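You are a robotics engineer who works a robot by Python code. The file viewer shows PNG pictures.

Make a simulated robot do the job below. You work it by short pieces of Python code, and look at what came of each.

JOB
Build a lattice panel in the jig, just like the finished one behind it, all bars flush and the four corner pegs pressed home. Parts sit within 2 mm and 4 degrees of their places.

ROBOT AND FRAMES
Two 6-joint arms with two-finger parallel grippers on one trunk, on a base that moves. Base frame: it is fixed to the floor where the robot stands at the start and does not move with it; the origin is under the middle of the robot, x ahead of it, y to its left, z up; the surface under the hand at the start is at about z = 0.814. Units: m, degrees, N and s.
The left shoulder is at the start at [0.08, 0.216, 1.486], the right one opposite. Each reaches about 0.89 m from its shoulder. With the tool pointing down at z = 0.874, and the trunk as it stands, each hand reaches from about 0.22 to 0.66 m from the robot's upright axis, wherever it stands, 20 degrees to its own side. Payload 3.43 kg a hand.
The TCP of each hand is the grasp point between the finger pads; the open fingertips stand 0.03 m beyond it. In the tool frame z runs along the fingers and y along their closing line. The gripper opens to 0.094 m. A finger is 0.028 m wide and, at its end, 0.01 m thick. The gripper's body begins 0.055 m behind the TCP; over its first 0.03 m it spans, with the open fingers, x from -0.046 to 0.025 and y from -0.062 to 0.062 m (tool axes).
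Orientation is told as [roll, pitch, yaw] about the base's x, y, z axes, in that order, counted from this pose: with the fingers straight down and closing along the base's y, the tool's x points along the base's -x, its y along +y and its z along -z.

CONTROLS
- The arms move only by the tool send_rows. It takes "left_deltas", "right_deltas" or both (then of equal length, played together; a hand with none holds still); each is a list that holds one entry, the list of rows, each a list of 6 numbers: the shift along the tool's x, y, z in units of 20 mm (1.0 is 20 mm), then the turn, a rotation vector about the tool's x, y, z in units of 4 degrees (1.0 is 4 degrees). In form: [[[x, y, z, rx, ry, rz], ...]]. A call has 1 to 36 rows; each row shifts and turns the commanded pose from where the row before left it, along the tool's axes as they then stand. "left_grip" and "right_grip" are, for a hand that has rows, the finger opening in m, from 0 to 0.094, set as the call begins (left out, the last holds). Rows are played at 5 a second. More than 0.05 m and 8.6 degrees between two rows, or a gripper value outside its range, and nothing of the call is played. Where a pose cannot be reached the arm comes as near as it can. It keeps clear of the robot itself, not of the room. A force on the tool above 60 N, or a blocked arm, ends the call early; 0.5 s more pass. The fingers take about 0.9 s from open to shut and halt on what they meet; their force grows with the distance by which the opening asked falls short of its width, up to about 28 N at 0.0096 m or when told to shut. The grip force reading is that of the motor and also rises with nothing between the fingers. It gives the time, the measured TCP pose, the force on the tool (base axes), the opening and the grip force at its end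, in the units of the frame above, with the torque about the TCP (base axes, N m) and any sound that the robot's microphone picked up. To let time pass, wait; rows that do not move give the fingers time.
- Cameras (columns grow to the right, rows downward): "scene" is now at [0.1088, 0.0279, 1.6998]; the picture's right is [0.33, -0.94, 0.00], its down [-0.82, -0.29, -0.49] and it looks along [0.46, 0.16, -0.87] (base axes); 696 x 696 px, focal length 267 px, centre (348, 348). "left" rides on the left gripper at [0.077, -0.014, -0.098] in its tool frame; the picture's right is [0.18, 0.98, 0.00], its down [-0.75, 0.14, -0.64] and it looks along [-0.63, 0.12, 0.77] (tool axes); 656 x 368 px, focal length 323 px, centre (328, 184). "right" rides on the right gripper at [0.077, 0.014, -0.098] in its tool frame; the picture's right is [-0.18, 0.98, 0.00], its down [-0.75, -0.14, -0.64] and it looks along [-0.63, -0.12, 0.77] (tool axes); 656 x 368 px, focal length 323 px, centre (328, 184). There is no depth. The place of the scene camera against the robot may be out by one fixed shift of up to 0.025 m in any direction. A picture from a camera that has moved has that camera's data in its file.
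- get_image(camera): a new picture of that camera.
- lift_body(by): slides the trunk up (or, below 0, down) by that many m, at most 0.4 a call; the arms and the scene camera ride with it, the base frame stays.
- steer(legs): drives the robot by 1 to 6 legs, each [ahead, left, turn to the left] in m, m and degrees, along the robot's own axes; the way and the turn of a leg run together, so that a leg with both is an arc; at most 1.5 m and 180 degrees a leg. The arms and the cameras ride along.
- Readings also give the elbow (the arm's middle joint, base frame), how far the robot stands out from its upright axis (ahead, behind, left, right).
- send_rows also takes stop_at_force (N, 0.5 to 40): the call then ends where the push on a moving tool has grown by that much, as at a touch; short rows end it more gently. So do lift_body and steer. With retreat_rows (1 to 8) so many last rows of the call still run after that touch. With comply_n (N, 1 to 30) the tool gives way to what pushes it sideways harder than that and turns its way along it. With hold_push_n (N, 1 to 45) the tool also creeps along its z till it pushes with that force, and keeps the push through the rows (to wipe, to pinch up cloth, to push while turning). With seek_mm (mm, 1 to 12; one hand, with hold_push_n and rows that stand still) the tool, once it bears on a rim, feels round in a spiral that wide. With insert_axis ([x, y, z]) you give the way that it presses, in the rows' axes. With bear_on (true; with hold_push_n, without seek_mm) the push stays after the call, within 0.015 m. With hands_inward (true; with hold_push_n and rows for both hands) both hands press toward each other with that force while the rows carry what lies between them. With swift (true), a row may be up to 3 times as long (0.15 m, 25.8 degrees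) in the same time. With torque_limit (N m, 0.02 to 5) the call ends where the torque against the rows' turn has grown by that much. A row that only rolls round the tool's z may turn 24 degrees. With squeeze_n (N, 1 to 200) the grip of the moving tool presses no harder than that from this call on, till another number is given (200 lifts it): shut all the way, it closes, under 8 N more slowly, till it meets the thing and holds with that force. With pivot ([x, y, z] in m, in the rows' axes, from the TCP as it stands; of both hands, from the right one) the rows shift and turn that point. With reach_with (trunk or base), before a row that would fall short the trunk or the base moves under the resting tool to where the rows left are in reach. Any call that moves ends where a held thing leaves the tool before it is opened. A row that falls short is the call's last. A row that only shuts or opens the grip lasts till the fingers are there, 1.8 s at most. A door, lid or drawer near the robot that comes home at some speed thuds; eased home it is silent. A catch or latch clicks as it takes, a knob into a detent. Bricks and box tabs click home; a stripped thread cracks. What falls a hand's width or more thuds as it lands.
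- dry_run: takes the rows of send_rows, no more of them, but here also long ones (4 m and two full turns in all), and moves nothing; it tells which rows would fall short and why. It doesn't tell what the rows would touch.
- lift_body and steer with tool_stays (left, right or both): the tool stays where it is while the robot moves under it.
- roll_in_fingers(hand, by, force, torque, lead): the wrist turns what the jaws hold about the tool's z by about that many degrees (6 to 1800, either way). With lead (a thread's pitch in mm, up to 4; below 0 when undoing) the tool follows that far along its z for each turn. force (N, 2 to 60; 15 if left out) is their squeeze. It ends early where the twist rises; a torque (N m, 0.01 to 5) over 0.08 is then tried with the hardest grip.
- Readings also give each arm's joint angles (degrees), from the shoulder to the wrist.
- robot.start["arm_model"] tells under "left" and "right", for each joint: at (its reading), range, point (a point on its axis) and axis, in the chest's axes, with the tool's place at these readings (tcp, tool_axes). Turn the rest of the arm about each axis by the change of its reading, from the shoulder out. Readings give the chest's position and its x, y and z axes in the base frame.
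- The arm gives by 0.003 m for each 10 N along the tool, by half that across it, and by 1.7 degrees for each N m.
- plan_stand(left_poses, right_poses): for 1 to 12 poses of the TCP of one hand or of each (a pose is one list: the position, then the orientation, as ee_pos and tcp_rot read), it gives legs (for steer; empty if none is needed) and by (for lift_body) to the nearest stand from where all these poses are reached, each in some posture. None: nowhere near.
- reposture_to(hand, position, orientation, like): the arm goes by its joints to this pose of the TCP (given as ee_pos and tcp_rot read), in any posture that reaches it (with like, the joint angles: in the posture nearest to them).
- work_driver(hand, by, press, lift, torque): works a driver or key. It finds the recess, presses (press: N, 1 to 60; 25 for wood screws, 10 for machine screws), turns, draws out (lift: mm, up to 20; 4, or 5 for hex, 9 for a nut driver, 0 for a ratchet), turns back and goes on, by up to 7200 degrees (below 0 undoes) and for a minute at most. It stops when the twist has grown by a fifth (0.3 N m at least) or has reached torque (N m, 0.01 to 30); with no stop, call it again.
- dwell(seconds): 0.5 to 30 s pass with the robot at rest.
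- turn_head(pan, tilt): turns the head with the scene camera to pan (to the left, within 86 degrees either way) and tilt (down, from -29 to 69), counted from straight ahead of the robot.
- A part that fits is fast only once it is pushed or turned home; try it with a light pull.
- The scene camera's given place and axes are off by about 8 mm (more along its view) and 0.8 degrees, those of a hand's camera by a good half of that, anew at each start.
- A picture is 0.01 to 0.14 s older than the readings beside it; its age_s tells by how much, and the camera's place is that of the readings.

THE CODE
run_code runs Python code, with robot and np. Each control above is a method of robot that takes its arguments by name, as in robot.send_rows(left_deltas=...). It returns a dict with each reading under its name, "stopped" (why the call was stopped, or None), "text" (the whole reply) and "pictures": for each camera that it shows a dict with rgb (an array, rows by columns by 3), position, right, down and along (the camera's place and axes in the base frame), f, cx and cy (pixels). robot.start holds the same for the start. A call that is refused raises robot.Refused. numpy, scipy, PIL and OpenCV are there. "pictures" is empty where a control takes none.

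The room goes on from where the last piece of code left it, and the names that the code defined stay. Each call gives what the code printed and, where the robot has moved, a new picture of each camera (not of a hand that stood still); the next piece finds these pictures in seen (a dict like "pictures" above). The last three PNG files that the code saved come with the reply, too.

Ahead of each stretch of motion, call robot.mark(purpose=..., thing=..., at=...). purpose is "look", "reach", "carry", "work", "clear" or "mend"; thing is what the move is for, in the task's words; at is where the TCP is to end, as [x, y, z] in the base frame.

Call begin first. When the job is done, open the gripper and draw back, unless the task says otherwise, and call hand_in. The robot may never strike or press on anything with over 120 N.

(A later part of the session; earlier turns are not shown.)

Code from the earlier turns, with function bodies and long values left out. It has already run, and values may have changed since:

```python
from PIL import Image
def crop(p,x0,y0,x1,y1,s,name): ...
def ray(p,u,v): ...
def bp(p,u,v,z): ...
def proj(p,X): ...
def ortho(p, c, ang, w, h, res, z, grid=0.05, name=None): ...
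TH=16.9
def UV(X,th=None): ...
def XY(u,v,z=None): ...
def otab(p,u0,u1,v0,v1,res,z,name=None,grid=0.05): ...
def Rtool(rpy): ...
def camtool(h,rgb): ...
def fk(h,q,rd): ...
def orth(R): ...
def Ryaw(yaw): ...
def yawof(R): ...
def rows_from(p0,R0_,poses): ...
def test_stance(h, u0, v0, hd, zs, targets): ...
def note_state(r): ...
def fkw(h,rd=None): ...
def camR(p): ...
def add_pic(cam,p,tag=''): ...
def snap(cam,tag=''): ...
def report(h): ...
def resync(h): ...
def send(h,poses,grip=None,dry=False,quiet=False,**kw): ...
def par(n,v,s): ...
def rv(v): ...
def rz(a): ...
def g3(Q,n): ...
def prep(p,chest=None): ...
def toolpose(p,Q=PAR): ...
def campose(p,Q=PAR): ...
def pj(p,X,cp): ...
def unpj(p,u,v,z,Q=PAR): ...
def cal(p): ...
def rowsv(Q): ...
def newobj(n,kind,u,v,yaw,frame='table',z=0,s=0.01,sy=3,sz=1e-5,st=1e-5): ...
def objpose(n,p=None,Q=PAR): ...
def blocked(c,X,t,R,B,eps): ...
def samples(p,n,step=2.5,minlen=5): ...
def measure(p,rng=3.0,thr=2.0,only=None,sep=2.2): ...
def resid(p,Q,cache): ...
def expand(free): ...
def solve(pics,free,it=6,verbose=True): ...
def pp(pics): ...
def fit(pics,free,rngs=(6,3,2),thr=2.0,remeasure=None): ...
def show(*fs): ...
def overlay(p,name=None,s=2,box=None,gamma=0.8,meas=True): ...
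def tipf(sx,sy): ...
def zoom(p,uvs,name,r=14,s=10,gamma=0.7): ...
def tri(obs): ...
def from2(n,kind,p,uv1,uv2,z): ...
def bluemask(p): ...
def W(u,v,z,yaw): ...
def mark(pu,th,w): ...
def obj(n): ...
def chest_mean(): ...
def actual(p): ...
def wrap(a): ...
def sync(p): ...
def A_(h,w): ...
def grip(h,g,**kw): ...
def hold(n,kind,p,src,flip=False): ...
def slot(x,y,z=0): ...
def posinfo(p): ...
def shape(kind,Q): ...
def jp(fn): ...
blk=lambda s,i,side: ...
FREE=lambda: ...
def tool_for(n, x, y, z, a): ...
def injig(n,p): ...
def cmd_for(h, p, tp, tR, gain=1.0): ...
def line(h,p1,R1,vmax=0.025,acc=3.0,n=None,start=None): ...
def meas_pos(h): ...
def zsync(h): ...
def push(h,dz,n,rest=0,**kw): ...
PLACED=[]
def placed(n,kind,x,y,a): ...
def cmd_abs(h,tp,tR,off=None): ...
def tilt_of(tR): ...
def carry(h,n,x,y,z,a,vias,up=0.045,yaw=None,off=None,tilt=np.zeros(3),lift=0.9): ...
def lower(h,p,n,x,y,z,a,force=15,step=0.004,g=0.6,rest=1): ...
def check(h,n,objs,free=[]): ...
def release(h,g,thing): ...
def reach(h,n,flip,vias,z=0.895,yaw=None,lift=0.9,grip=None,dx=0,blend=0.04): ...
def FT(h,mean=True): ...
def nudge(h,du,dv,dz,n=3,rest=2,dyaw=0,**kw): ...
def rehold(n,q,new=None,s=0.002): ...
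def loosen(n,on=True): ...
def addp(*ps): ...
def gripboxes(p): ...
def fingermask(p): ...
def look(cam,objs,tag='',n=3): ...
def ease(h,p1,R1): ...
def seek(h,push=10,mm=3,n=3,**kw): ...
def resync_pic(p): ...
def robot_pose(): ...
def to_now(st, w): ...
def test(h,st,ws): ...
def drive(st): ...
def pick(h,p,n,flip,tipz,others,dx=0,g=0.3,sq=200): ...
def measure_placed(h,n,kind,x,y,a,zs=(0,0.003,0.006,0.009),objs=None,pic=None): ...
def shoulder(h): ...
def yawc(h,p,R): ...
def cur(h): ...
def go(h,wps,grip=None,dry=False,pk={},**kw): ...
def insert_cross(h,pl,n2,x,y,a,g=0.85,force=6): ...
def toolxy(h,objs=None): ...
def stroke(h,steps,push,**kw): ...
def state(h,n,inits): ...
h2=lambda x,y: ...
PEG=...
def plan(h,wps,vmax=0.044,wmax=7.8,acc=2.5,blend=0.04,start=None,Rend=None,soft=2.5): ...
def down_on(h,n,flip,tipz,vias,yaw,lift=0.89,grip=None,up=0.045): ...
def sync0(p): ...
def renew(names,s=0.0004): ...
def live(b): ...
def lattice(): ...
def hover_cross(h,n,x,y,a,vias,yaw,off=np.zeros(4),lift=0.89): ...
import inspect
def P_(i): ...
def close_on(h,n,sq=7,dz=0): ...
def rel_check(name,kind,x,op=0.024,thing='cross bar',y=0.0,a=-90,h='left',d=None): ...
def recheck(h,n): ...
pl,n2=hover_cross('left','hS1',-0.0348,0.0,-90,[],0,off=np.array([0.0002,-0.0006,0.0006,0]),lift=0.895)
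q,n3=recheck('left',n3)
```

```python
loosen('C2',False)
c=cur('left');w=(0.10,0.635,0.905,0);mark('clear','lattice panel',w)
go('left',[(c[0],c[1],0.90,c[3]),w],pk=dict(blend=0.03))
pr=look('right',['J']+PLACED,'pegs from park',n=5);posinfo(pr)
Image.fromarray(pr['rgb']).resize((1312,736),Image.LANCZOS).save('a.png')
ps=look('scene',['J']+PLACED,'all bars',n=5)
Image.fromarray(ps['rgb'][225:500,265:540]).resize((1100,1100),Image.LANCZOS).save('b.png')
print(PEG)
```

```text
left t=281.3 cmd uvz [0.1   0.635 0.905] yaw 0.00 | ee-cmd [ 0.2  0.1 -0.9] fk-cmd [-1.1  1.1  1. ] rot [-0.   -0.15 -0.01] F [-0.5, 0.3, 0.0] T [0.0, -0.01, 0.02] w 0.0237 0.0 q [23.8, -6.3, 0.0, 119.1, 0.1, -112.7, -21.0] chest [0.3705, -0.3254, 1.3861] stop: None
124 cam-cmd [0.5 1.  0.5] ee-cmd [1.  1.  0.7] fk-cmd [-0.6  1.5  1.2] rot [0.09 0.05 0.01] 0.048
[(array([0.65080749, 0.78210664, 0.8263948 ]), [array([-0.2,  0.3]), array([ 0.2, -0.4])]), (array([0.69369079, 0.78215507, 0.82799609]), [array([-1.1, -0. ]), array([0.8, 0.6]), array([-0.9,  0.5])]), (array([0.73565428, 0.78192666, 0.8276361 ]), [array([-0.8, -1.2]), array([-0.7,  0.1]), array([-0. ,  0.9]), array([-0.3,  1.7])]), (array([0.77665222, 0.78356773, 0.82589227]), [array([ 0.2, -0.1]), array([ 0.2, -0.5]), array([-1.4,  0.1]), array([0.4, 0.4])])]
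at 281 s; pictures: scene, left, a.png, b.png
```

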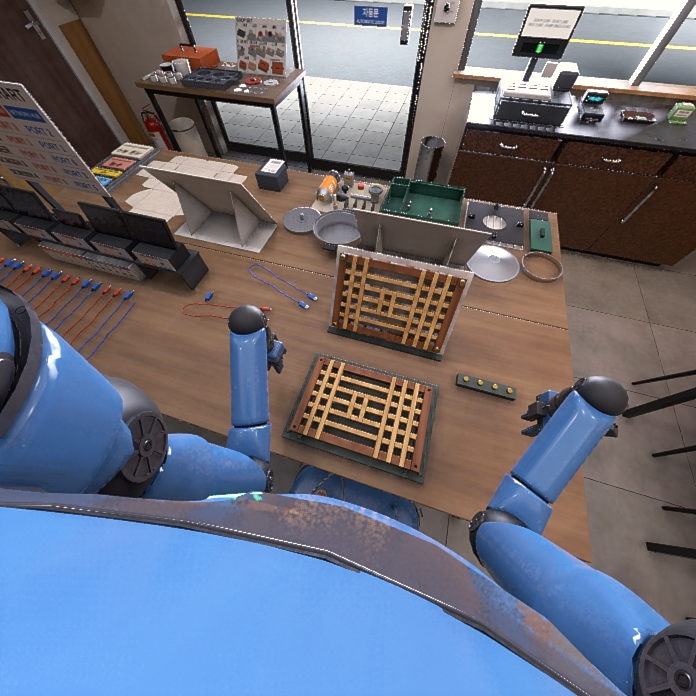

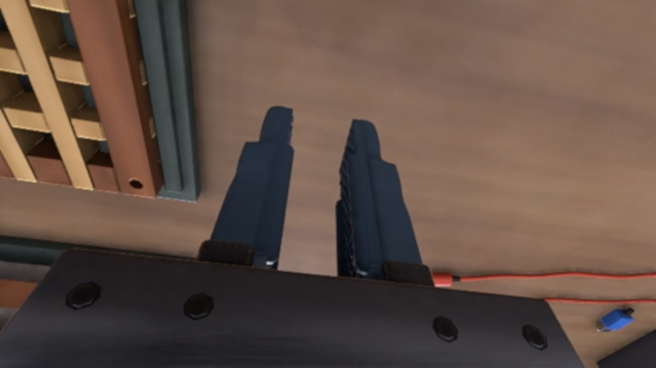

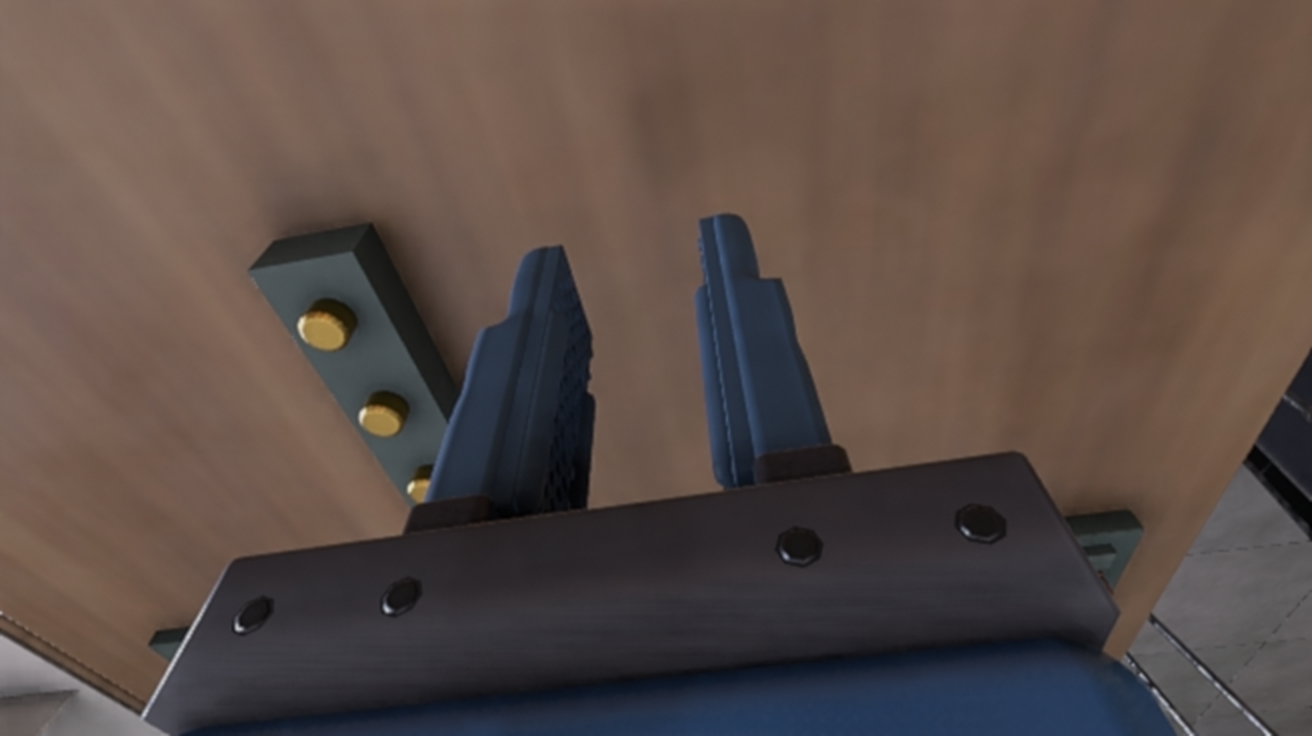

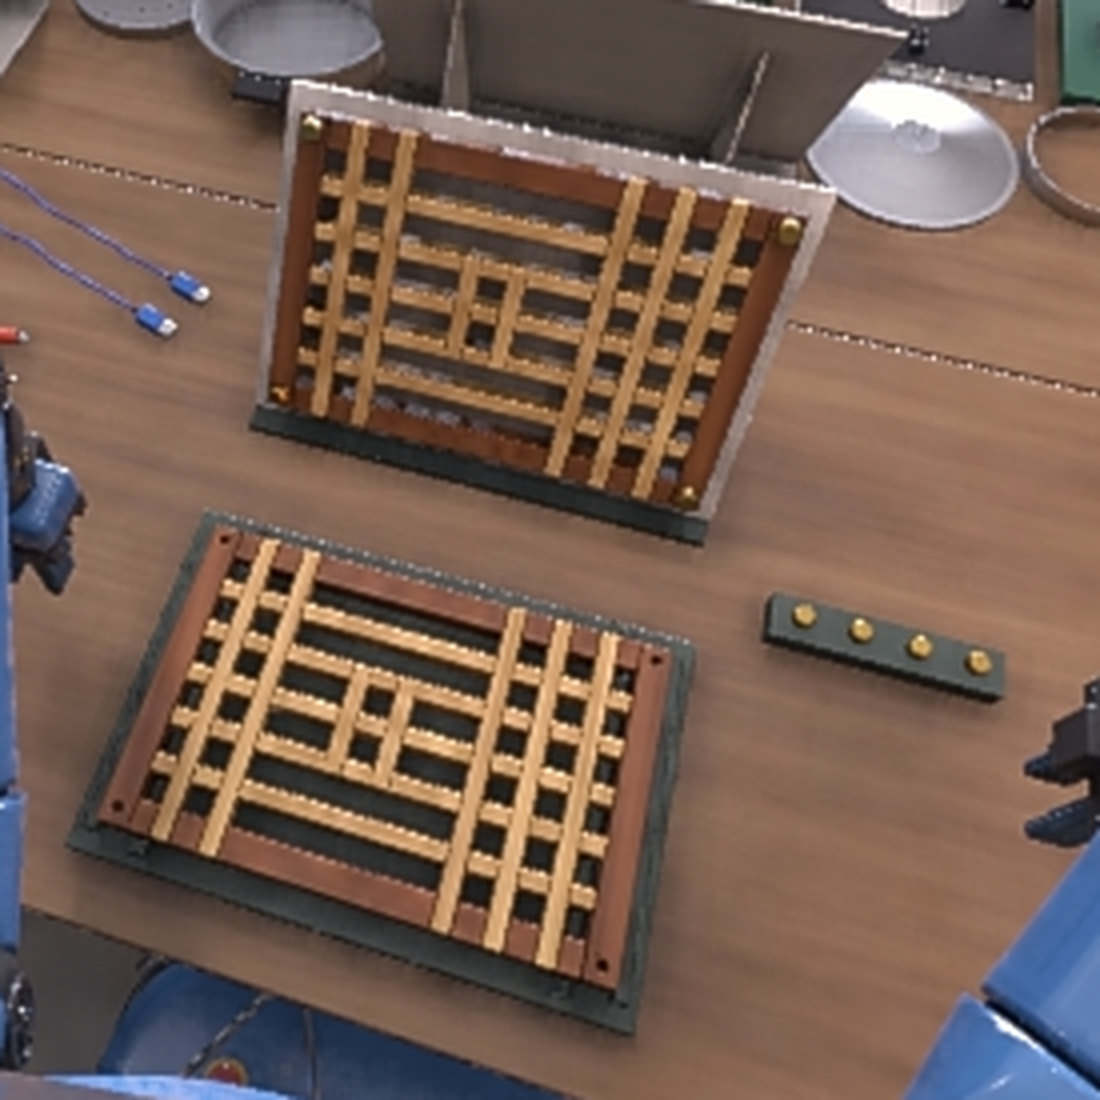

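```python
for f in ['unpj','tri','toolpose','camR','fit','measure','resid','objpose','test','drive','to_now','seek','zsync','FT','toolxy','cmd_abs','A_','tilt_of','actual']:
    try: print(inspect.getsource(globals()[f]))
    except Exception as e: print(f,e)
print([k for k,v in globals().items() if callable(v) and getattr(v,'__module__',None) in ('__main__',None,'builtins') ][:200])
Image.fromarray(pr['rgb'][105:260,115:245]).resize((1040,1240),Image.BICUBIC).save('a.png')
```

```text
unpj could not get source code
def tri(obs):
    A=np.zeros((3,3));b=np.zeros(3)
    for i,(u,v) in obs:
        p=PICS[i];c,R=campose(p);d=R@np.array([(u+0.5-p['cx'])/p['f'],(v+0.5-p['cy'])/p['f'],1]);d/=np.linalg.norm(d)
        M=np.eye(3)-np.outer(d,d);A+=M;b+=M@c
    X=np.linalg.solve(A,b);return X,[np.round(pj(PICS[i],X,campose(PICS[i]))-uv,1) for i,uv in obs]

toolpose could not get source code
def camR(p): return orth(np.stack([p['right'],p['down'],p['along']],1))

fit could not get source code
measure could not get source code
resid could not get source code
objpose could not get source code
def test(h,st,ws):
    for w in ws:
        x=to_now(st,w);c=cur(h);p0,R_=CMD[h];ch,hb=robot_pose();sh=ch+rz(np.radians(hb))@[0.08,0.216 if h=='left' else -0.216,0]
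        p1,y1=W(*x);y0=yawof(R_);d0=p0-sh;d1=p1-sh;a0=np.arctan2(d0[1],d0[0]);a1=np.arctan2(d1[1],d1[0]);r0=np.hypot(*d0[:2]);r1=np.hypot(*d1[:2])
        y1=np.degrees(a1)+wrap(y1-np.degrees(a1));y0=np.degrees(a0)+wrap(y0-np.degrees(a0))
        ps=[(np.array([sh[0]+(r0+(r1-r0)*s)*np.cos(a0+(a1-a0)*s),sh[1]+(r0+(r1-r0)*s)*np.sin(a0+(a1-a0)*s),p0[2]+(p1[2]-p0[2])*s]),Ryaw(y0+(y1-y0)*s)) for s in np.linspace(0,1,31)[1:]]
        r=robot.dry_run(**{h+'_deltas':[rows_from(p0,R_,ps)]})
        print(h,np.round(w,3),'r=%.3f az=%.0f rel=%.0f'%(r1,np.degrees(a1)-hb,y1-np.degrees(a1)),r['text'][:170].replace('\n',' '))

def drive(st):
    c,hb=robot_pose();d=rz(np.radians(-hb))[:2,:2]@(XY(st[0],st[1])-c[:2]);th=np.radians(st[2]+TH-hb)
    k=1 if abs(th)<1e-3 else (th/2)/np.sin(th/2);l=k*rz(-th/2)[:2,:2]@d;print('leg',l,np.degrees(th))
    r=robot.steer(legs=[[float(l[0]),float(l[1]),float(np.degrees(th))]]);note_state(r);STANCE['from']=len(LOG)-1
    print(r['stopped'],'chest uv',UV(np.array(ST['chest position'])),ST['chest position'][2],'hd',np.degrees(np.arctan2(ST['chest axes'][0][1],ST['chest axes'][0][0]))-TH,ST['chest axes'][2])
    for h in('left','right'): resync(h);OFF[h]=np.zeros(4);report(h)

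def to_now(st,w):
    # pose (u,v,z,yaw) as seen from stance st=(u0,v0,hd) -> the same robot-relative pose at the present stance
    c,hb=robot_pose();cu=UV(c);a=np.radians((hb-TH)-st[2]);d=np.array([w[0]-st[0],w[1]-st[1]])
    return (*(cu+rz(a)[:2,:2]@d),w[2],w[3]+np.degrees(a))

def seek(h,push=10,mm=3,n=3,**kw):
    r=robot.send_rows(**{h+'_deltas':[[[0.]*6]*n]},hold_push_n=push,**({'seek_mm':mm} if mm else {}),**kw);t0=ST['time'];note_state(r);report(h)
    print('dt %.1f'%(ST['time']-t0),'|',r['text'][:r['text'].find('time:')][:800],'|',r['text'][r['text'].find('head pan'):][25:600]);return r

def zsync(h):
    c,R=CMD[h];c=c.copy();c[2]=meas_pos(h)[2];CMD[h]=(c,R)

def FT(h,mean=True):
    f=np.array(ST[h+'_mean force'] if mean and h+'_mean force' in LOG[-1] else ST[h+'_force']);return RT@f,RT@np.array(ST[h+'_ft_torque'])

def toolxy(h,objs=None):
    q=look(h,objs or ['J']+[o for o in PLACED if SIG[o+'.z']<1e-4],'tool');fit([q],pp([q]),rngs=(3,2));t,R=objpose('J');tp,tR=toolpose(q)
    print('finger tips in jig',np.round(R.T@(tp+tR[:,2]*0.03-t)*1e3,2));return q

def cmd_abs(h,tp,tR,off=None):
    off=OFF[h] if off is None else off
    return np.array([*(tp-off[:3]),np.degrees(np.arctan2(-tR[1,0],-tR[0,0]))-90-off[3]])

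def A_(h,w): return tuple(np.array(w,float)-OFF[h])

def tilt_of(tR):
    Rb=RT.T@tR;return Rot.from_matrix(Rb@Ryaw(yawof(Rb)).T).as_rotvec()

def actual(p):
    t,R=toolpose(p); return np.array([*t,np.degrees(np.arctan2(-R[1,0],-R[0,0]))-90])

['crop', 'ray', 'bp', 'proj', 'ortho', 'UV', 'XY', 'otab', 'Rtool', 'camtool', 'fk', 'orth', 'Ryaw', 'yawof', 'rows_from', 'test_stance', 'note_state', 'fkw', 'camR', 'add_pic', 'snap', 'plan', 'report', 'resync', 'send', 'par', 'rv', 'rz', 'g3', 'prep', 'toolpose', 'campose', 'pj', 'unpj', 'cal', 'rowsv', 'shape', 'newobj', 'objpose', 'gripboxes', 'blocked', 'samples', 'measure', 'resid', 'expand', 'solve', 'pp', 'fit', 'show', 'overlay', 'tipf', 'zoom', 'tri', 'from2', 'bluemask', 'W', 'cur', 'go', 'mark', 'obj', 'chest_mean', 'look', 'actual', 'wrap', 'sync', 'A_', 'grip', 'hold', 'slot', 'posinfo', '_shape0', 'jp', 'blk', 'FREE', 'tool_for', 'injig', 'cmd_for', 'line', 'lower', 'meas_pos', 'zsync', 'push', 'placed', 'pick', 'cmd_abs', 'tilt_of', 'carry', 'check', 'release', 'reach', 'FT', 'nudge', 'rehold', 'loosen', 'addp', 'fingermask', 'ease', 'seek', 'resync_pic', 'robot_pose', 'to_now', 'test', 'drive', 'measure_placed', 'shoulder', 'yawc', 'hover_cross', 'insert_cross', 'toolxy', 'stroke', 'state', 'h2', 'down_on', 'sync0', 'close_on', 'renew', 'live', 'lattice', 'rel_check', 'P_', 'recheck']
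at 281 s; pictures: a.png
```

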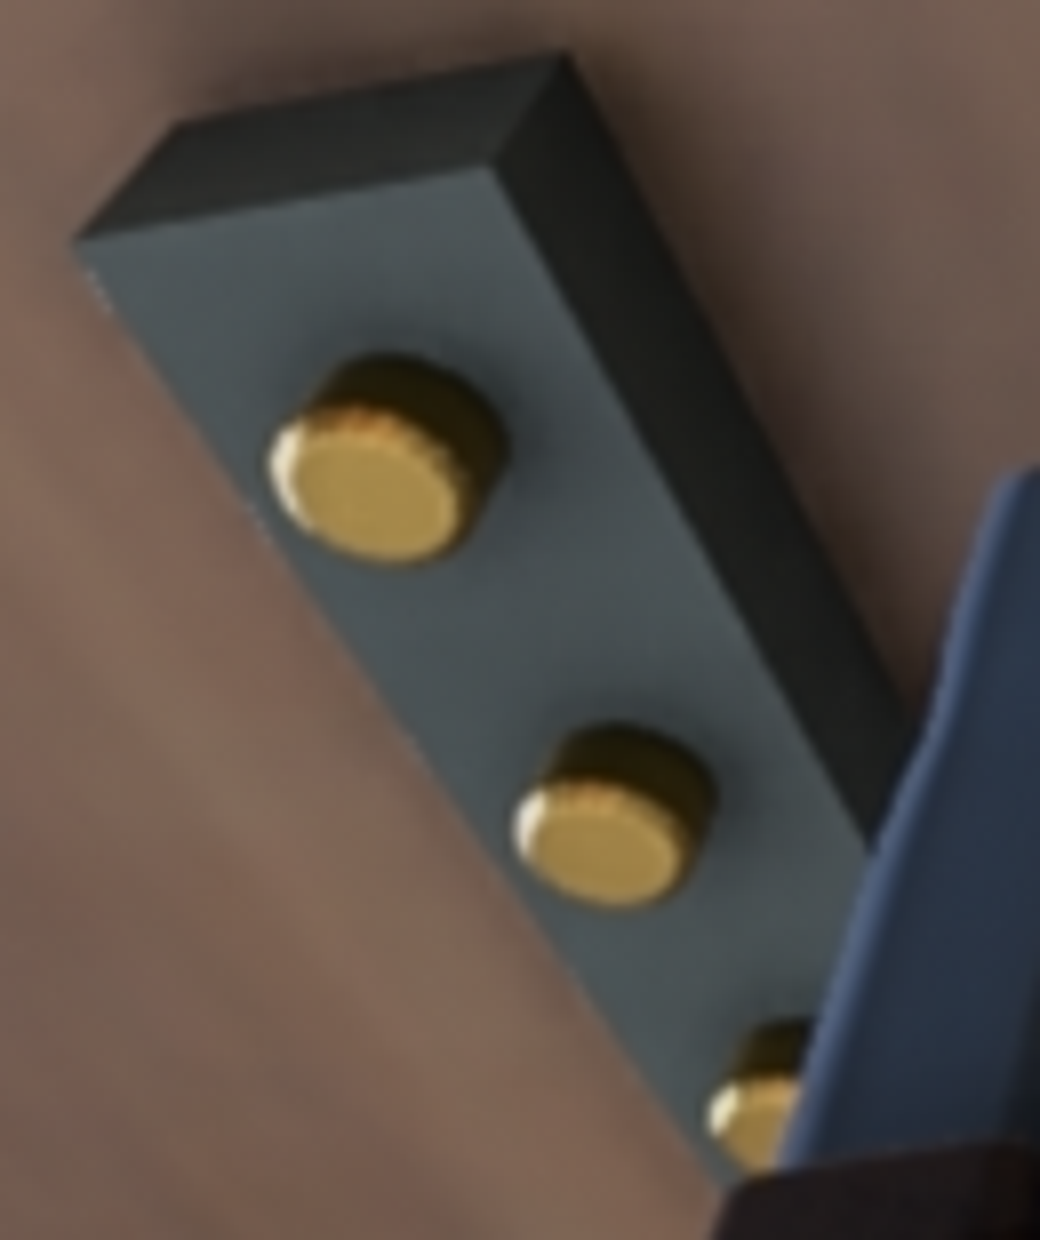

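```python
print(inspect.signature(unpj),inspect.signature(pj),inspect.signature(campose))
cv=lambda X,Y:((X+0.5)/8-0.5+115,(Y+0.5)/8-0.5+105)
def up_(p,uv,z):
    c,R=campose(p);d=R@np.array([(uv[0]+0.5-p['cx'])/p['f'],(uv[1]+0.5-p['cy'])/p['f'],1]);return c+d*(z-c[2])/d[2]
from scipy.optimize import least_squares
for b,t in (((567,50),(492,165)),((180,122),(76,242))):
    B=up_(pr,cv(*b),0.8011);r=least_squares(lambda z:pj(pr,np.array([B[0],B[1],z[0]]),campose(pr))-np.array(cv(*t)),[0.82]);print(B,r.x,r.fun)
def circ(c,r,n=60,R=np.eye(3)): 
    a=np.linspace(0,2*np.pi,n,endpoint=False);return np.array(c)+(np.stack([r*np.cos(a),r*np.sin(a),0*a],1))@R.T
def hull(p,X):
    import cv2
    uv=np.array([pj(p,x,campose(p)) for x in X]);return uv[cv2.convexHull(uv.astype(np.float32),returnPoints=False)[:,0]]
def polyd(P,pts):
    import cv2
    return np.array([cv2.pointPolygonTest(P.astype(np.float32).reshape(-1,1,2)*100,(float(a*100),float(b*100)),True)/100 for a,b in pts])
o3=[(385,352),(440,360),(485,395),(511,445),(500,480),(470,535),(440,558),(395,567),(340,552),(295,520),(268,465),(283,430),(320,385),(345,362)]
o2=[(615,722),(665,733),(700,760),(718,800),(708,835),(688,880),(655,905),(620,909),(570,895),(530,868),(513,828),(525,795),(555,752),(580,730)]
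def f(x,zb):
    res=[]
    for k,o in enumerate((o3,o2)):
        c=x[2*k:2*k+2];r,zt=x[4:6]
        X=np.concatenate([circ([*c,zb],r),circ([*c,zt-0.001],r),circ([*c,zt],r-0.001)]);res.append(polyd(hull(pr,X),[cv(*a) for a in o]))
    return np.concatenate(res)
for zb in (0.819,0.821,0.823):
    r=least_squares(f,[0.7767,0.7835,0.7357,0.782,0.007,0.829],args=(zb,),x_scale=1e-3,diff_step=1e-4);print(zb,r.x,np.std(r.fun))
```

```text
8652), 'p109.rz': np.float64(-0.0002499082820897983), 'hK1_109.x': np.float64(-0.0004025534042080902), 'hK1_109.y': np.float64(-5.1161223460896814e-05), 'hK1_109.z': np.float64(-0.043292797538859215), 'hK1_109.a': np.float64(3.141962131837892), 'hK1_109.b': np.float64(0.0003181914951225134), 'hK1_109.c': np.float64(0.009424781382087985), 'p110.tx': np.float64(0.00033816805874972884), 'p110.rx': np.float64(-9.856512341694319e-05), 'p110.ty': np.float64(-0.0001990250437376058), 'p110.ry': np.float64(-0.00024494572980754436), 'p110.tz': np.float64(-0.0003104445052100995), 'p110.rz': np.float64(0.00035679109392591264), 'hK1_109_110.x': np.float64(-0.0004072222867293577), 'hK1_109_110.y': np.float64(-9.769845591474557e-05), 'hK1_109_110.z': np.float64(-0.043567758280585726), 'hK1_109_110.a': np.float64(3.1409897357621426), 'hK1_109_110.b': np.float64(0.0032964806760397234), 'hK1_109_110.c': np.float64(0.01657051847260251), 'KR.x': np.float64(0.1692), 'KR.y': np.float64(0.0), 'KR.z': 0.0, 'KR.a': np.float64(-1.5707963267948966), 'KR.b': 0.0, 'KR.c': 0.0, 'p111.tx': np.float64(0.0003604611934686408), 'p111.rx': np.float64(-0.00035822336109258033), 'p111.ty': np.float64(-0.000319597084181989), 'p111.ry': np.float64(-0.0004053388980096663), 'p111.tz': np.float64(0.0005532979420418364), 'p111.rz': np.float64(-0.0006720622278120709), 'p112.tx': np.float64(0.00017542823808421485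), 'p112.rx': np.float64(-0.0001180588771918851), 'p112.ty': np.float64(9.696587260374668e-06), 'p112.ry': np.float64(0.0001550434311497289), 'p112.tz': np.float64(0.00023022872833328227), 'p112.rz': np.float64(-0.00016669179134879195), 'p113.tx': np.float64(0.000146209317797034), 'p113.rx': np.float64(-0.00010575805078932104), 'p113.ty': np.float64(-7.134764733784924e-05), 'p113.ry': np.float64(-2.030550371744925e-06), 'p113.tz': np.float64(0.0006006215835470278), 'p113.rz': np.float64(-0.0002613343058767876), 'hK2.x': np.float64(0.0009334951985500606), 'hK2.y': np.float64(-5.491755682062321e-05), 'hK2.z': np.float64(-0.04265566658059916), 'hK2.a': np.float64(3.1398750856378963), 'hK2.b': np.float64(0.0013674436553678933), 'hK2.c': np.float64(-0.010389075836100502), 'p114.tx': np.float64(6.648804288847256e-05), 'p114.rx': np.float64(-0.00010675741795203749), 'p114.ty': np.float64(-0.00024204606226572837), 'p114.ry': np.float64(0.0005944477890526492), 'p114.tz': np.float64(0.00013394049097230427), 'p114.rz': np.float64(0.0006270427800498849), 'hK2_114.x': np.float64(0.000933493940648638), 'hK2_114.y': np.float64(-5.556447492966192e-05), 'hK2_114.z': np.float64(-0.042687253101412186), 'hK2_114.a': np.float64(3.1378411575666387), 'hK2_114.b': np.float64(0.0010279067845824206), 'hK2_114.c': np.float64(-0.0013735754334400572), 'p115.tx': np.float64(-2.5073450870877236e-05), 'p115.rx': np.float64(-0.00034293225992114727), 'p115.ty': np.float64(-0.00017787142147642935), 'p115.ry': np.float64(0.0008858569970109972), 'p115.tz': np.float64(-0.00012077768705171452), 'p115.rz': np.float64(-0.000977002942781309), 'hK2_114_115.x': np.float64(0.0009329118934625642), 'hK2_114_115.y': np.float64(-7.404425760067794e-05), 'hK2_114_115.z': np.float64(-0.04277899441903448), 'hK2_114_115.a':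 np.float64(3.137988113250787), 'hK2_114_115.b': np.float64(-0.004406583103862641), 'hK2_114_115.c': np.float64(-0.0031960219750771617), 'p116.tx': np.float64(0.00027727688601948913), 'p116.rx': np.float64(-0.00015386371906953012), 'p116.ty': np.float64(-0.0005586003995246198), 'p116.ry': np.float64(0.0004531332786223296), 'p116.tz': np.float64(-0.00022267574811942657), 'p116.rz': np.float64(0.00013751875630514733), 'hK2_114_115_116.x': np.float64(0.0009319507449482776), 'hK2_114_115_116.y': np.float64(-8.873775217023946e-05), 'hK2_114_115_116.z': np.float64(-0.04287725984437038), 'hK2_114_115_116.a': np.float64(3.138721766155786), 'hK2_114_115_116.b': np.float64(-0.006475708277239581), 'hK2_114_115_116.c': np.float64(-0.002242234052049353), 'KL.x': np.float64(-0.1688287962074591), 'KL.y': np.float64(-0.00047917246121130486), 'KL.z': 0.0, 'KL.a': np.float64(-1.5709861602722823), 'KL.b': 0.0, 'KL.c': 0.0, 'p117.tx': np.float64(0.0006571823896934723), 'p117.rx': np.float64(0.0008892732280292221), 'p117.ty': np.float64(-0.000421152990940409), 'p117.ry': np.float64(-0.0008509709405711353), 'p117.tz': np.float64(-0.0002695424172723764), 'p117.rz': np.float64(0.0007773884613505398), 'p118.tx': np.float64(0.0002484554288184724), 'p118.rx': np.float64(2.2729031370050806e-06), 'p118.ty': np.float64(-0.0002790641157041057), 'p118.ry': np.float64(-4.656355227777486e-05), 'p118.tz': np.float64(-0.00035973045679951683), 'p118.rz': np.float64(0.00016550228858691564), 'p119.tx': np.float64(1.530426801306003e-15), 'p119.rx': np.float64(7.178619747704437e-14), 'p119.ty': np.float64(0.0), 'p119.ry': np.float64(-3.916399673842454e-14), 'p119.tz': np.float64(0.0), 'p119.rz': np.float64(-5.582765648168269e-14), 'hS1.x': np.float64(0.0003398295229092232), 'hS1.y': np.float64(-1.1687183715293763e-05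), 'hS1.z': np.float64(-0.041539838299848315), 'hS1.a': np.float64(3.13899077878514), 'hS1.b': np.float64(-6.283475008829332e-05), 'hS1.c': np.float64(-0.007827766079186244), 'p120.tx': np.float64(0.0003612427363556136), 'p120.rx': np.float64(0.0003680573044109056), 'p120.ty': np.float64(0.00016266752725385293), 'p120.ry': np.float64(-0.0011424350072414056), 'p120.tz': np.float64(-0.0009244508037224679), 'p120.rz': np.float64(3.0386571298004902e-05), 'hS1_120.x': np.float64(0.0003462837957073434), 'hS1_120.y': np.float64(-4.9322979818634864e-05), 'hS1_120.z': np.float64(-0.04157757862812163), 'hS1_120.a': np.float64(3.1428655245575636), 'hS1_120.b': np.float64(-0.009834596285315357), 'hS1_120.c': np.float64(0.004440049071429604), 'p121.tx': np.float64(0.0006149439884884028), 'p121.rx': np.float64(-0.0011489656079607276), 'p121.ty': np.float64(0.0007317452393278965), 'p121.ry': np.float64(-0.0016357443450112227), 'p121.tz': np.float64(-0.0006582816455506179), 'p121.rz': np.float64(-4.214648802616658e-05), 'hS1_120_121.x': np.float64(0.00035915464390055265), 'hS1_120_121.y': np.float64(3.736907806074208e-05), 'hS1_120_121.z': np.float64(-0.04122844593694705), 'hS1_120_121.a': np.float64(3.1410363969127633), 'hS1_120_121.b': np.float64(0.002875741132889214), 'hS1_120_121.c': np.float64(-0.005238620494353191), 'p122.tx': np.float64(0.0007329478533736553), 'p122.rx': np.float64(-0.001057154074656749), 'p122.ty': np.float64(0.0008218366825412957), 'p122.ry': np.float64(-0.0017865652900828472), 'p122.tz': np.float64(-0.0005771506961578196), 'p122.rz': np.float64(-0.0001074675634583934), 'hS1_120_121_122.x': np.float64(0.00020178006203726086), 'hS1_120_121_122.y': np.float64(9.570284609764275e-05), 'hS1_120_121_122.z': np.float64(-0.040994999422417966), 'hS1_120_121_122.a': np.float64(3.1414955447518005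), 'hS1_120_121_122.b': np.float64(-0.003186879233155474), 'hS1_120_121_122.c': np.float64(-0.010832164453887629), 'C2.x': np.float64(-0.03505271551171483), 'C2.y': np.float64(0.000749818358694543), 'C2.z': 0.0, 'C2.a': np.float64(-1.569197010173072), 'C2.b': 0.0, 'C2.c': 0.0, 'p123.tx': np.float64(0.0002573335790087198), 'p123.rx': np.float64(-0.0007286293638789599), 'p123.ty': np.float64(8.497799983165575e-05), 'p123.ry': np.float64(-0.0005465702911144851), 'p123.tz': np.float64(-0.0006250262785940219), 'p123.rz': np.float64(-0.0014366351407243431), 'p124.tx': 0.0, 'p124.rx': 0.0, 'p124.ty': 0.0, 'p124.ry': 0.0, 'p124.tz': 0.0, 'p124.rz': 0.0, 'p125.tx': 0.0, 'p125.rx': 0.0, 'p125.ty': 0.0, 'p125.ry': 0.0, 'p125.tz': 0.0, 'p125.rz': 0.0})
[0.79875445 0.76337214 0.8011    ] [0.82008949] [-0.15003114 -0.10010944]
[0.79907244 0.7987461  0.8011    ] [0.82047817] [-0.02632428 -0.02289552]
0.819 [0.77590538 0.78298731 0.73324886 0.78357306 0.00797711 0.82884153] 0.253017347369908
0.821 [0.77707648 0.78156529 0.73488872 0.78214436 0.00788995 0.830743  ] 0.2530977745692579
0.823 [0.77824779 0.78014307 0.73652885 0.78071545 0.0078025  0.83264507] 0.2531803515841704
at 281 s; pictures: none, as the robot has not moved
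```

```python
c,hb=robot_pose();stM=(*UV(c),hb-TH);print(stM)
JP,JR=objpose('J')
HOLE={k:JP+JR@np.array([sx*0.169,sy*0.108,0.020]) for k,(sx,sy) in dict(FR=(1,1),NR=(1,-1),FL=(-1,1),NL=(-1,-1)).items()};print(HOLE)
for yaw in (0,45,90):
    test('right',stM,[(0.777,0.782,0.853,yaw),(0.777,0.782,0.90,yaw),(*HOLE['FR'][:2],0.9,yaw),(*HOLE['FR'][:2],0.863,yaw),(*HOLE['NR'][:2],0.9,yaw),(*HOLE['NR'][:2],0.863,yaw)])
pL=look('left',['J']+PLACED,'park',n=5);fit([pL],pp([pL]),rngs=(3,2))
Image.fromarray(pL['rgb'][163:203,111:161]).resize((1000,800),Image.BICUBIC).save('a.png')
Image.fromarray(P_(103)['rgb'][212:252,106:156]).resize((1000,800),Image.BICUBIC).save('b.png')
```

```text
(np.float64(0.4196573549259128), np.float64(0.2598354182406756), np.float64(-2.7776017093035996))
{'FR': array([0.54780004, 0.71176814, 0.83440622]), 'NR': array([0.54563495, 0.49577899, 0.83440622]), 'FL': array([0.20981702, 0.7151561 , 0.83440622]), 'NL': array([0.20765193, 0.49916695, 0.83440622])}
right [0.777 0.782 0.853 0.   ] r=0.473 az=-14 rel=17 every row is in reach
right [0.777 0.782 0.9   0.   ] r=0.473 az=-14 rel=17 every row is in reach
right [0.548 0.712 0.9   0.   ] r=0.393 az=16 rel=-13 every row is in reach
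right [0.548 0.712 0.863 0.   ] r=0.393 az=16 rel=-13 every row is in reach
right [0.546 0.496 0.9   0.   ] r=0.191 az=32 rel=-29 every row is in reach
right [0.546 0.496 0.863 0.   ] r=0.191 az=32 rel=-29 every row is in reach
right [ 0.777  0.782  0.853 45.   ] r=0.473 az=-14 rel=62 every row is in reach
right [ 0.777  0.782  0.9   45.   ] r=0.473 az=-14 rel=62 every row is in reach
right [ 0.548  0.712  0.9   45.   ] r=0.393 az=16 rel=32 every row is in reach
right [ 0.548  0.712  0.863 45.   ] r=0.393 az=16 rel=32 every row is in reach
right [ 0.546  0.496  0.9   45.   ] r=0.191 az=32 rel=16 every row is in reach
right [ 0.546  0.496  0.863 45.   ] r=0.191 az=32 rel=16 every row is in reach
right [ 0.777  0.782  0.853 90.   ] r=0.473 az=-14 rel=107 every row is in reach
right [ 0.777  0.782  0.9   90.   ] r=0.473 az=-14 rel=107 every row is in reach
right [ 0.548  0.712  0.9   90.   ] r=0.393 az=16 rel=77 every row is in reach
right [ 0.548  0.712  0.863 90.   ] r=0.393 az=16 rel=77 every row is in reach
right [ 0.546  0.496  0.9   90.   ] r=0.191 az=32 rel=61 every row is in reach
right [ 0.546  0.496  0.863 90.   ] r=0.191 az=32 rel=61 every row is in reach
fit n=776 med|r|=0.28 [(126, 0.28)]
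at 281 s; pictures: scene, a.png, b.png
```

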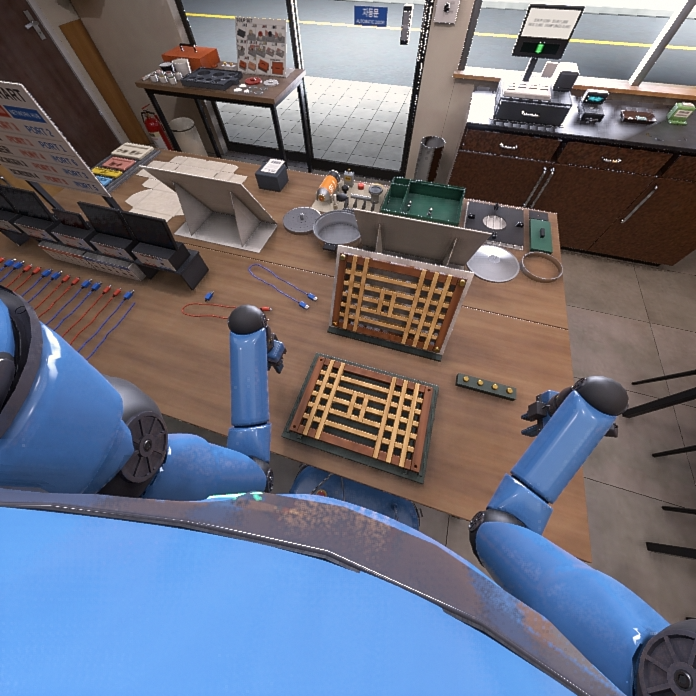

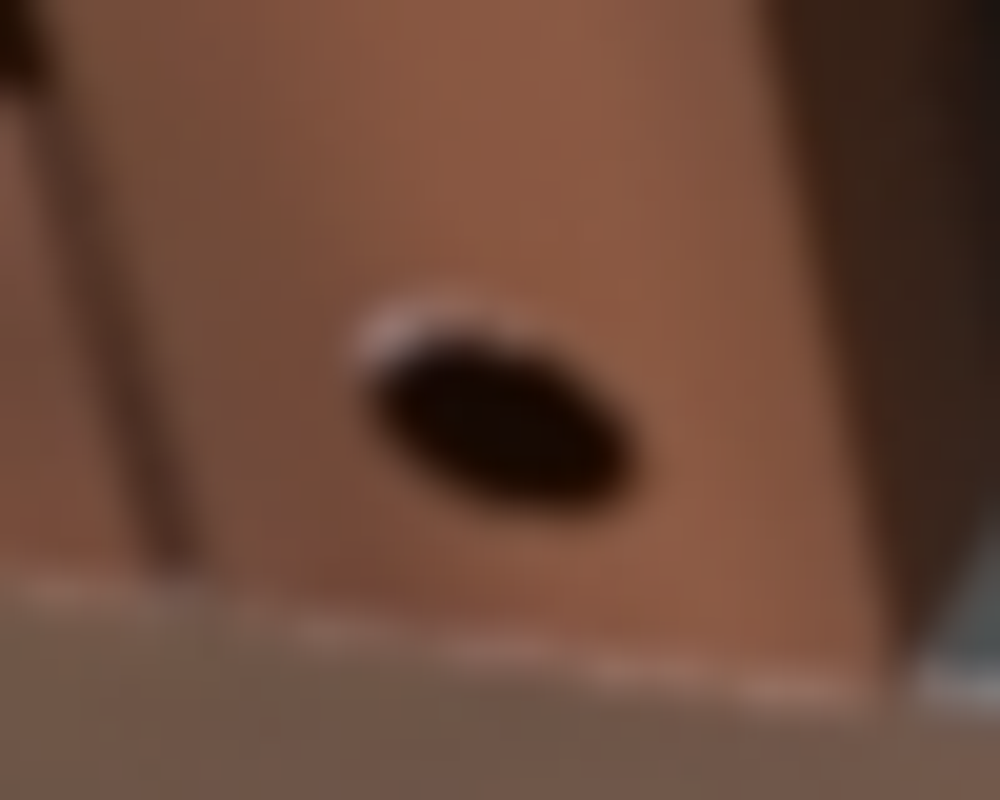

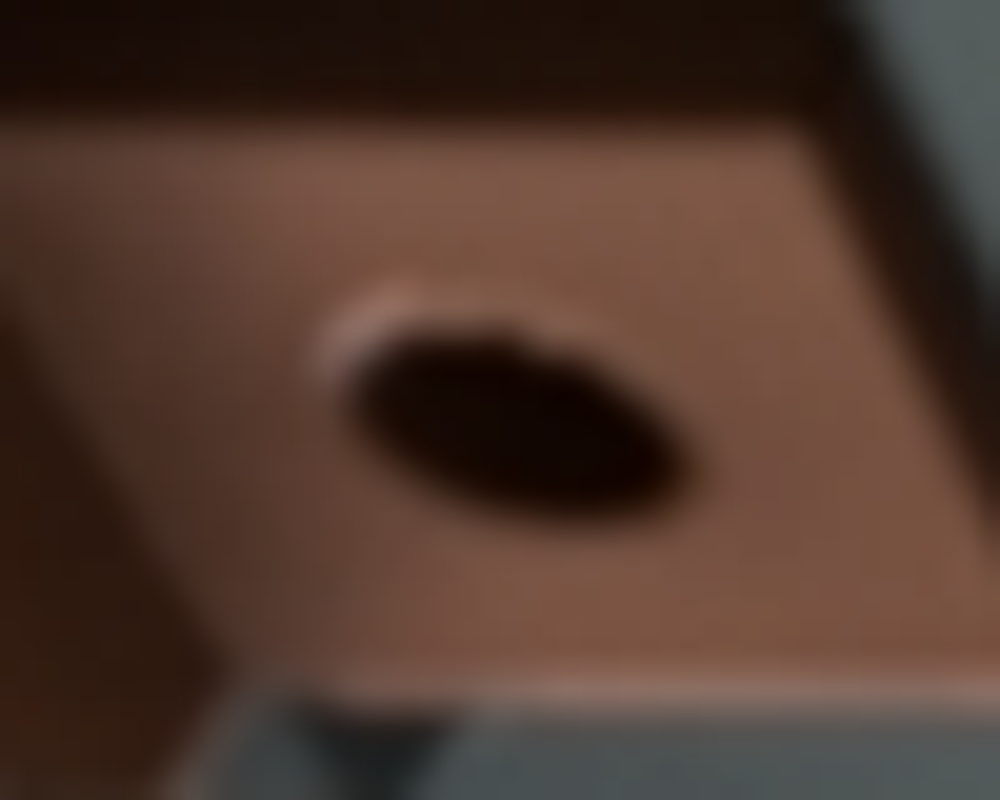

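```python
def fitc(X):
    r=least_squares(lambda x:np.hypot(X[:,0]-x[0],X[:,1]-x[1])-x[2],[*X[:,:2].mean(0),0.004]);return r.x,np.std(r.fun)
c2=lambda X,Y,x0,y0:((X+0.5)/20-0.5+x0,(Y+0.5)/20-0.5+y0)
out=[(352,350),(385,305),(450,290),(520,305),(600,370),(640,450),(625,505),(560,522),(480,510),(400,460),(362,400)]
X=np.array([up_(pL,c2(*a,111,163),0.8344) for a in out]);x,s=fitc(X);print(x,s,JR.T@(np.array([*x[:2],0.8344])-JP))
inn=[(372,395),(410,350),(460,335),(540,350),(600,395),(635,450)]
X=np.array([up_(pL,c2(*a,111,163),0.8332) for a in inn]);print(np.hypot(*(X[:,:2]-x[:2]).T))
out=[(315,355),(350,305),(420,278),(520,285),(620,340),(700,450),(680,510),(600,530),(500,520),(400,470),(340,410)]
X=np.array([up_(P_(103),c2(*a,106,212),0.8244) for a in out]);x,s=fitc(X);print(x,s,JR.T@(np.array([*x[:2],0.8244])-JP))
inn=[(345,395),(400,340),(480,325),(580,355),(650,410),(695,460)]
X=np.array([up_(P_(103),c2(*a,106,212),0.8232) for a in inn]);print(np.hypot(*(X[:,:2]-x[:2]).T))
```

```text
[0.20993979 0.71529422 0.00475297] 0.0002737300742666569 [-0.16887862  0.10813934  0.01999378]
[0.00491487 0.00326117 0.00239137 0.00210167 0.00271425 0.00407459]
[0.20954457 0.71472405 0.0047834 ] 0.00018170234667356483 [-0.1692681   0.10756524  0.00999378]
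[0.00540341 0.00327907 0.00196166 0.00156523 0.0028532  0.00451207]
at 281 s; pictures: none, as the robot has not moved
```

```python
PG=[np.array([0.651,0.7822]),np.array([0.693,0.7822]),np.array([0.735,0.7821]),np.array([0.777,0.7818])];ZH=0.8208
w=(*PG[3],0.854,45);mark('reach','corner peg',w)
go('right',[(w[0],w[1],0.893,45),w],pk=dict(blend=0.028))
q=look('right',[],'open on peg3',n=5);posinfo(q);print(actual(q))
Image.fromarray(q['rgb'][60:260,230:430]).resize((1000,1000),Image.BICUBIC).save('a.png')
```

```text
right t=284.1 cmd uvz [0.777  0.7818 0.854 ] yaw 45.00 | ee-cmd [1.  0.5 0.3] fk-cmd [-0.5  1.5  1.4] rot [ 0.1  -0.09 -0.07] F [0.8, 0.3, 0.3] T [-0.01, -0.02, -0.01] w 0.03 0.1 q [14.1, 19.0, 0.0, 78.5, 0.1, -97.4, -61.8] chest [0.3706, -0.3254, 1.3861] stop: None
127 cam-cmd [-1.2  0.6  1.5] ee-cmd [1.  0.5 0.3] fk-cmd [-0.5  1.5  1.4] rot [ 0.12 -0.14 -0.05] 0.021
[ 0.77628499  0.78192275  0.85506548 44.9528815 ]
at 284 s; pictures: scene, right, a.png
```

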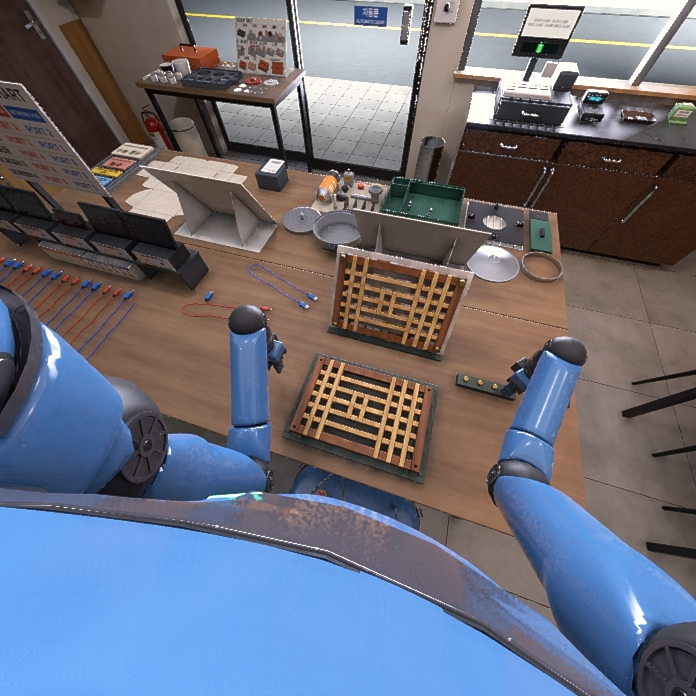

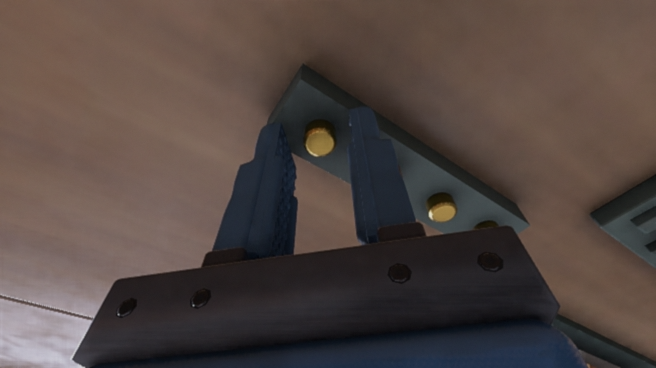

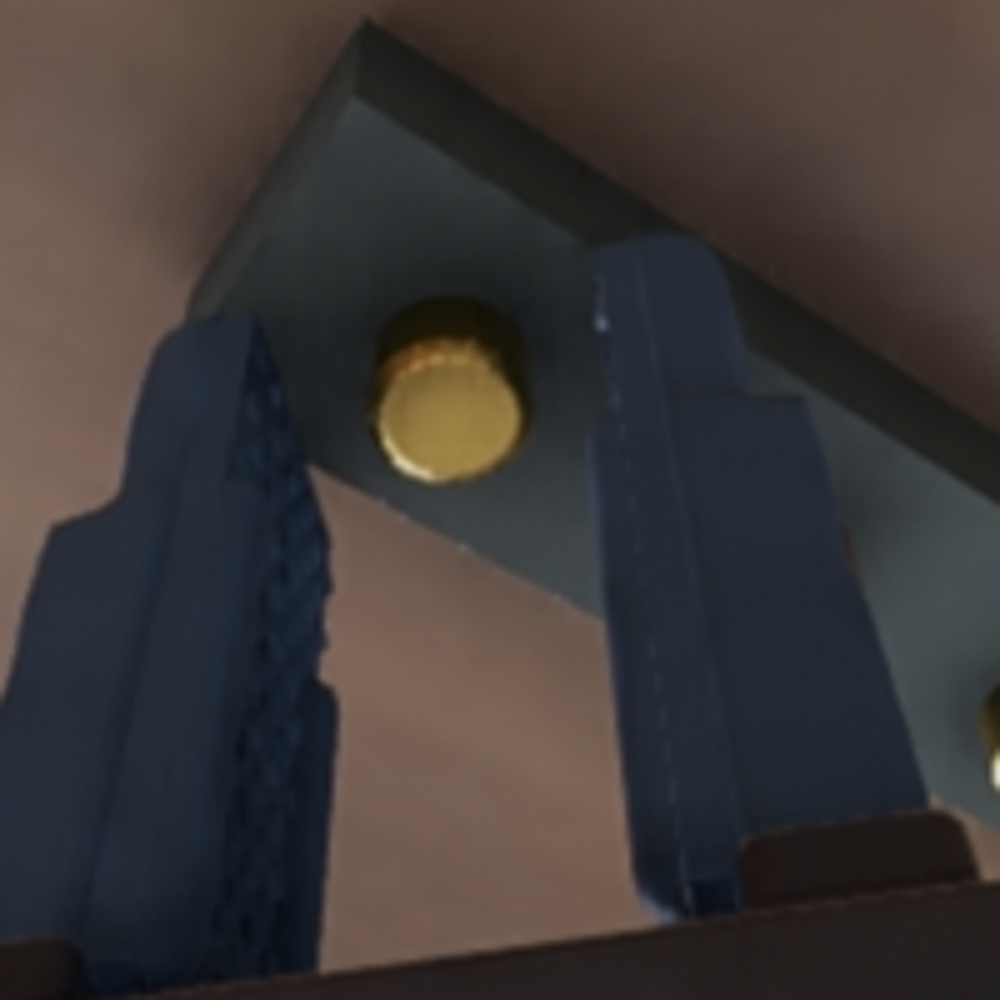

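```python
from scipy.ndimage import map_coordinates,gaussian_filter
import cv2
def pjs(p,X,cp=None):
    c,R=cp or campose(p);d=(np.asarray(X)-c)@R;return np.stack([d[:,0]/d[:,2]*p['f']+p['cx']-0.5,d[:,1]/d[:,2]*p['f']+p['cy']-0.5],1)
assert np.abs(pjs(q,[[0.777,0.78,0.83]])[0]-pj(q,np.array([0.777,0.78,0.83]),campose(q))).max()<1e-6
def yel(p):
    a=p['rgb'].astype(float);a=gaussian_filter(a,(0.5,0.5,0));return (a[...,1]-a[...,2])/(a.sum(2)+15)
def headpts(c,r=0.008,hh=0.010,R=np.eye(3)):
    c=np.array(c);return np.concatenate([circ(c,r,48,R),circ(c+R[:,2]*(hh-0.0012),r,48,R),circ(c+R[:,2]*hh,r-0.0012,48,R)])
def sil(p,X,n=60):
    uv=pjs(p,X);H=uv[cv2.convexHull(uv.astype(np.float32),returnPoints=False)[:,0]];return H
def edgepts(p,H,F,rng=4,n=60,mask=None):
    Hc=np.vstack([H,H[:1]]);s=np.concatenate([[0],np.cumsum(np.linalg.norm(np.diff(Hc,axis=0),axis=1))]);t=np.linspace(0,s[-1],n,endpoint=False)
    P=np.stack([np.interp(t,s,Hc[:,j]) for j in (0,1)],1);T=np.roll(P,-1,0)-np.roll(P,1,0);N=np.stack([T[:,1],-T[:,0]],1);N/=np.linalg.norm(N,axis=1)[:,None]
    if np.mean(np.sum(N*(P-P.mean(0)),1))<0:N=-N
    d=np.arange(-rng,rng+0.01,0.25);out=[]
    for a,b in zip(P,N):
        x=a+d[:,None]*b;v=map_coordinates(F,[x[:,1],x[:,0]],order=1);g=-np.gradient(v,0.25);g=np.convolve(g,np.ones(5)/5,'same');k=np.argmax(g)
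        if mask is not None and map_coordinates(mask.astype(float),[x[k:k+8,1],x[k:k+8,0]],order=1).max()>0.3: continue
        if 1<k<len(d)-2 and g[k]>0.015: out.append(x[k])
    return np.array(out)
def fithead(ps,x0,free,r=0.008,hh=0.010,draw=None):
    x=np.array([*x0,r,hh]);Fs=[yel(p) for p in ps]
    for rng in (6,3,2):
        E=[edgepts(p,sil(p,headpts(x[:3],*x[3:])),F,rng) for p,F in zip(ps,Fs)]
        def f(y):
            z=x.copy();z[free]+=y*1e-3;return np.concatenate([polyd(sil(p,headpts(z[:3],*z[3:])),e) for p,e in zip(ps,E)])
        s=least_squares(f,np.zeros(len(free)),loss='soft_l1',f_scale=0.3,diff_step=None,jac=lambda y:np.stack([(f(y+e*0.05)-f(y-e*0.05))/0.1 for e in np.eye(len(free))],1));x[free]+=s.x*1e-3
    print('head',np.round(x*1e3,2),'n',len(s.fun),'med %.2f'%np.median(np.abs(s.fun)));return x
for k in (3,):
    x=fithead([pr,q],[*PG[k],ZH],[0,1,2,3,4])
x=fithead([q],[*PG[3],ZH],[0,1]);x3=x.copy()
tp,tR=toolpose(q);print('head base in tool',np.round(tR.T@(x[:3]-tp)*1e3,2),'table',np.round((x[:3]-tp)*1e3,2))
x=fithead([q],[*PG[1],ZH],[0,1]);x=fithead([pr],[*PG[2],ZH],[0,1]);x=fithead([pr],[*PG[3],ZH],[0,1])
```

```text
head [778.   780.18 823.19   7.32  10.1 ] n 120 med 0.24
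head [777.11 781.83 820.8    8.    10.  ] n 60 med 0.63
head base in tool [ 0.75 -0.48 34.26] table [  0.83  -0.1  -34.27]
head [693.   782.87 820.8    8.    10.  ] n 60 med 0.68
head [734.21 782.67 820.8    8.    10.  ] n 60 med 0.77
head [776.88 782.49 820.8    8.    10.  ] n 60 med 0.43
at 284 s; pictures: none, as the robot has not moved
```

```python
c5=lambda X,Y:((X+0.5)/5-0.5+230,(Y+0.5)/5-0.5+60)
print(tri([(124,cv(492,165)),(127,c5(355,97))]),tri([(124,cv(567,50)),(127,c5(368,17))]))
B=up_(q,c5(368,17),0.8011);r=least_squares(lambda z:pjs(q,[[B[0],B[1],z[0]]])[0]-np.array(c5(355,97)),[0.82]);print(B,r.x,r.fun)
def drawsil(p,Hs,box,s,name,pts=()):
    x0,y0,x1,y1=box;im=np.array(Image.fromarray((255*(p['rgb'][y0:y1,x0:x1]/255.)**0.7).astype(np.uint8)).resize(((x1-x0)*s,(y1-y0)*s),Image.BICUBIC))
    for H,col in zip(Hs,[(0,255,0),(255,0,255),(0,255,255),(255,255,255)]*3):
        cv2.polylines(im,[np.round(((H+0.5-[x0,y0])*s-0.5)*16).astype(np.int32)],True,col,1,cv2.LINE_AA,4)
    for a in pts: cv2.circle(im,tuple(np.round((np.array(a)+0.5-[x0,y0])*s-0.5).astype(int)),2,(255,0,0),-1)
    Image.fromarray(im).save(name)
xa=fithead([q],[*PG[3],0.821],[0,1,3,4]);xb=fithead([pr],[*PG[3],0.821],[0,1,3,4])
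drawsil(q,[sil(q,headpts(xa[:3],*xa[3:])),pjs(q,circ([xa[0],xa[1],xa[2]+xa[4]],xa[3]-0.0012))],(290,108,350,168),14,'a.png')
```

```text
(array([0.7988258 , 0.76315461, 0.82039573]), [array([-0., -0.]), array([ 0.1, -0. ])]) (array([0.79884576, 0.76293817, 0.80157901]), [array([0.3, 0.1]), array([-0.4,  0.1])])
[0.79865725 0.76293274 0.8011    ] [0.82073369] [0.6115582 0.0756454]
head [777.38 781.29 821.     7.45  10.91] n 60 med 0.27
head [776.82 781.36 821.     7.07  10.71] n 60 med 0.22
at 284 s; pictures: a.png
```

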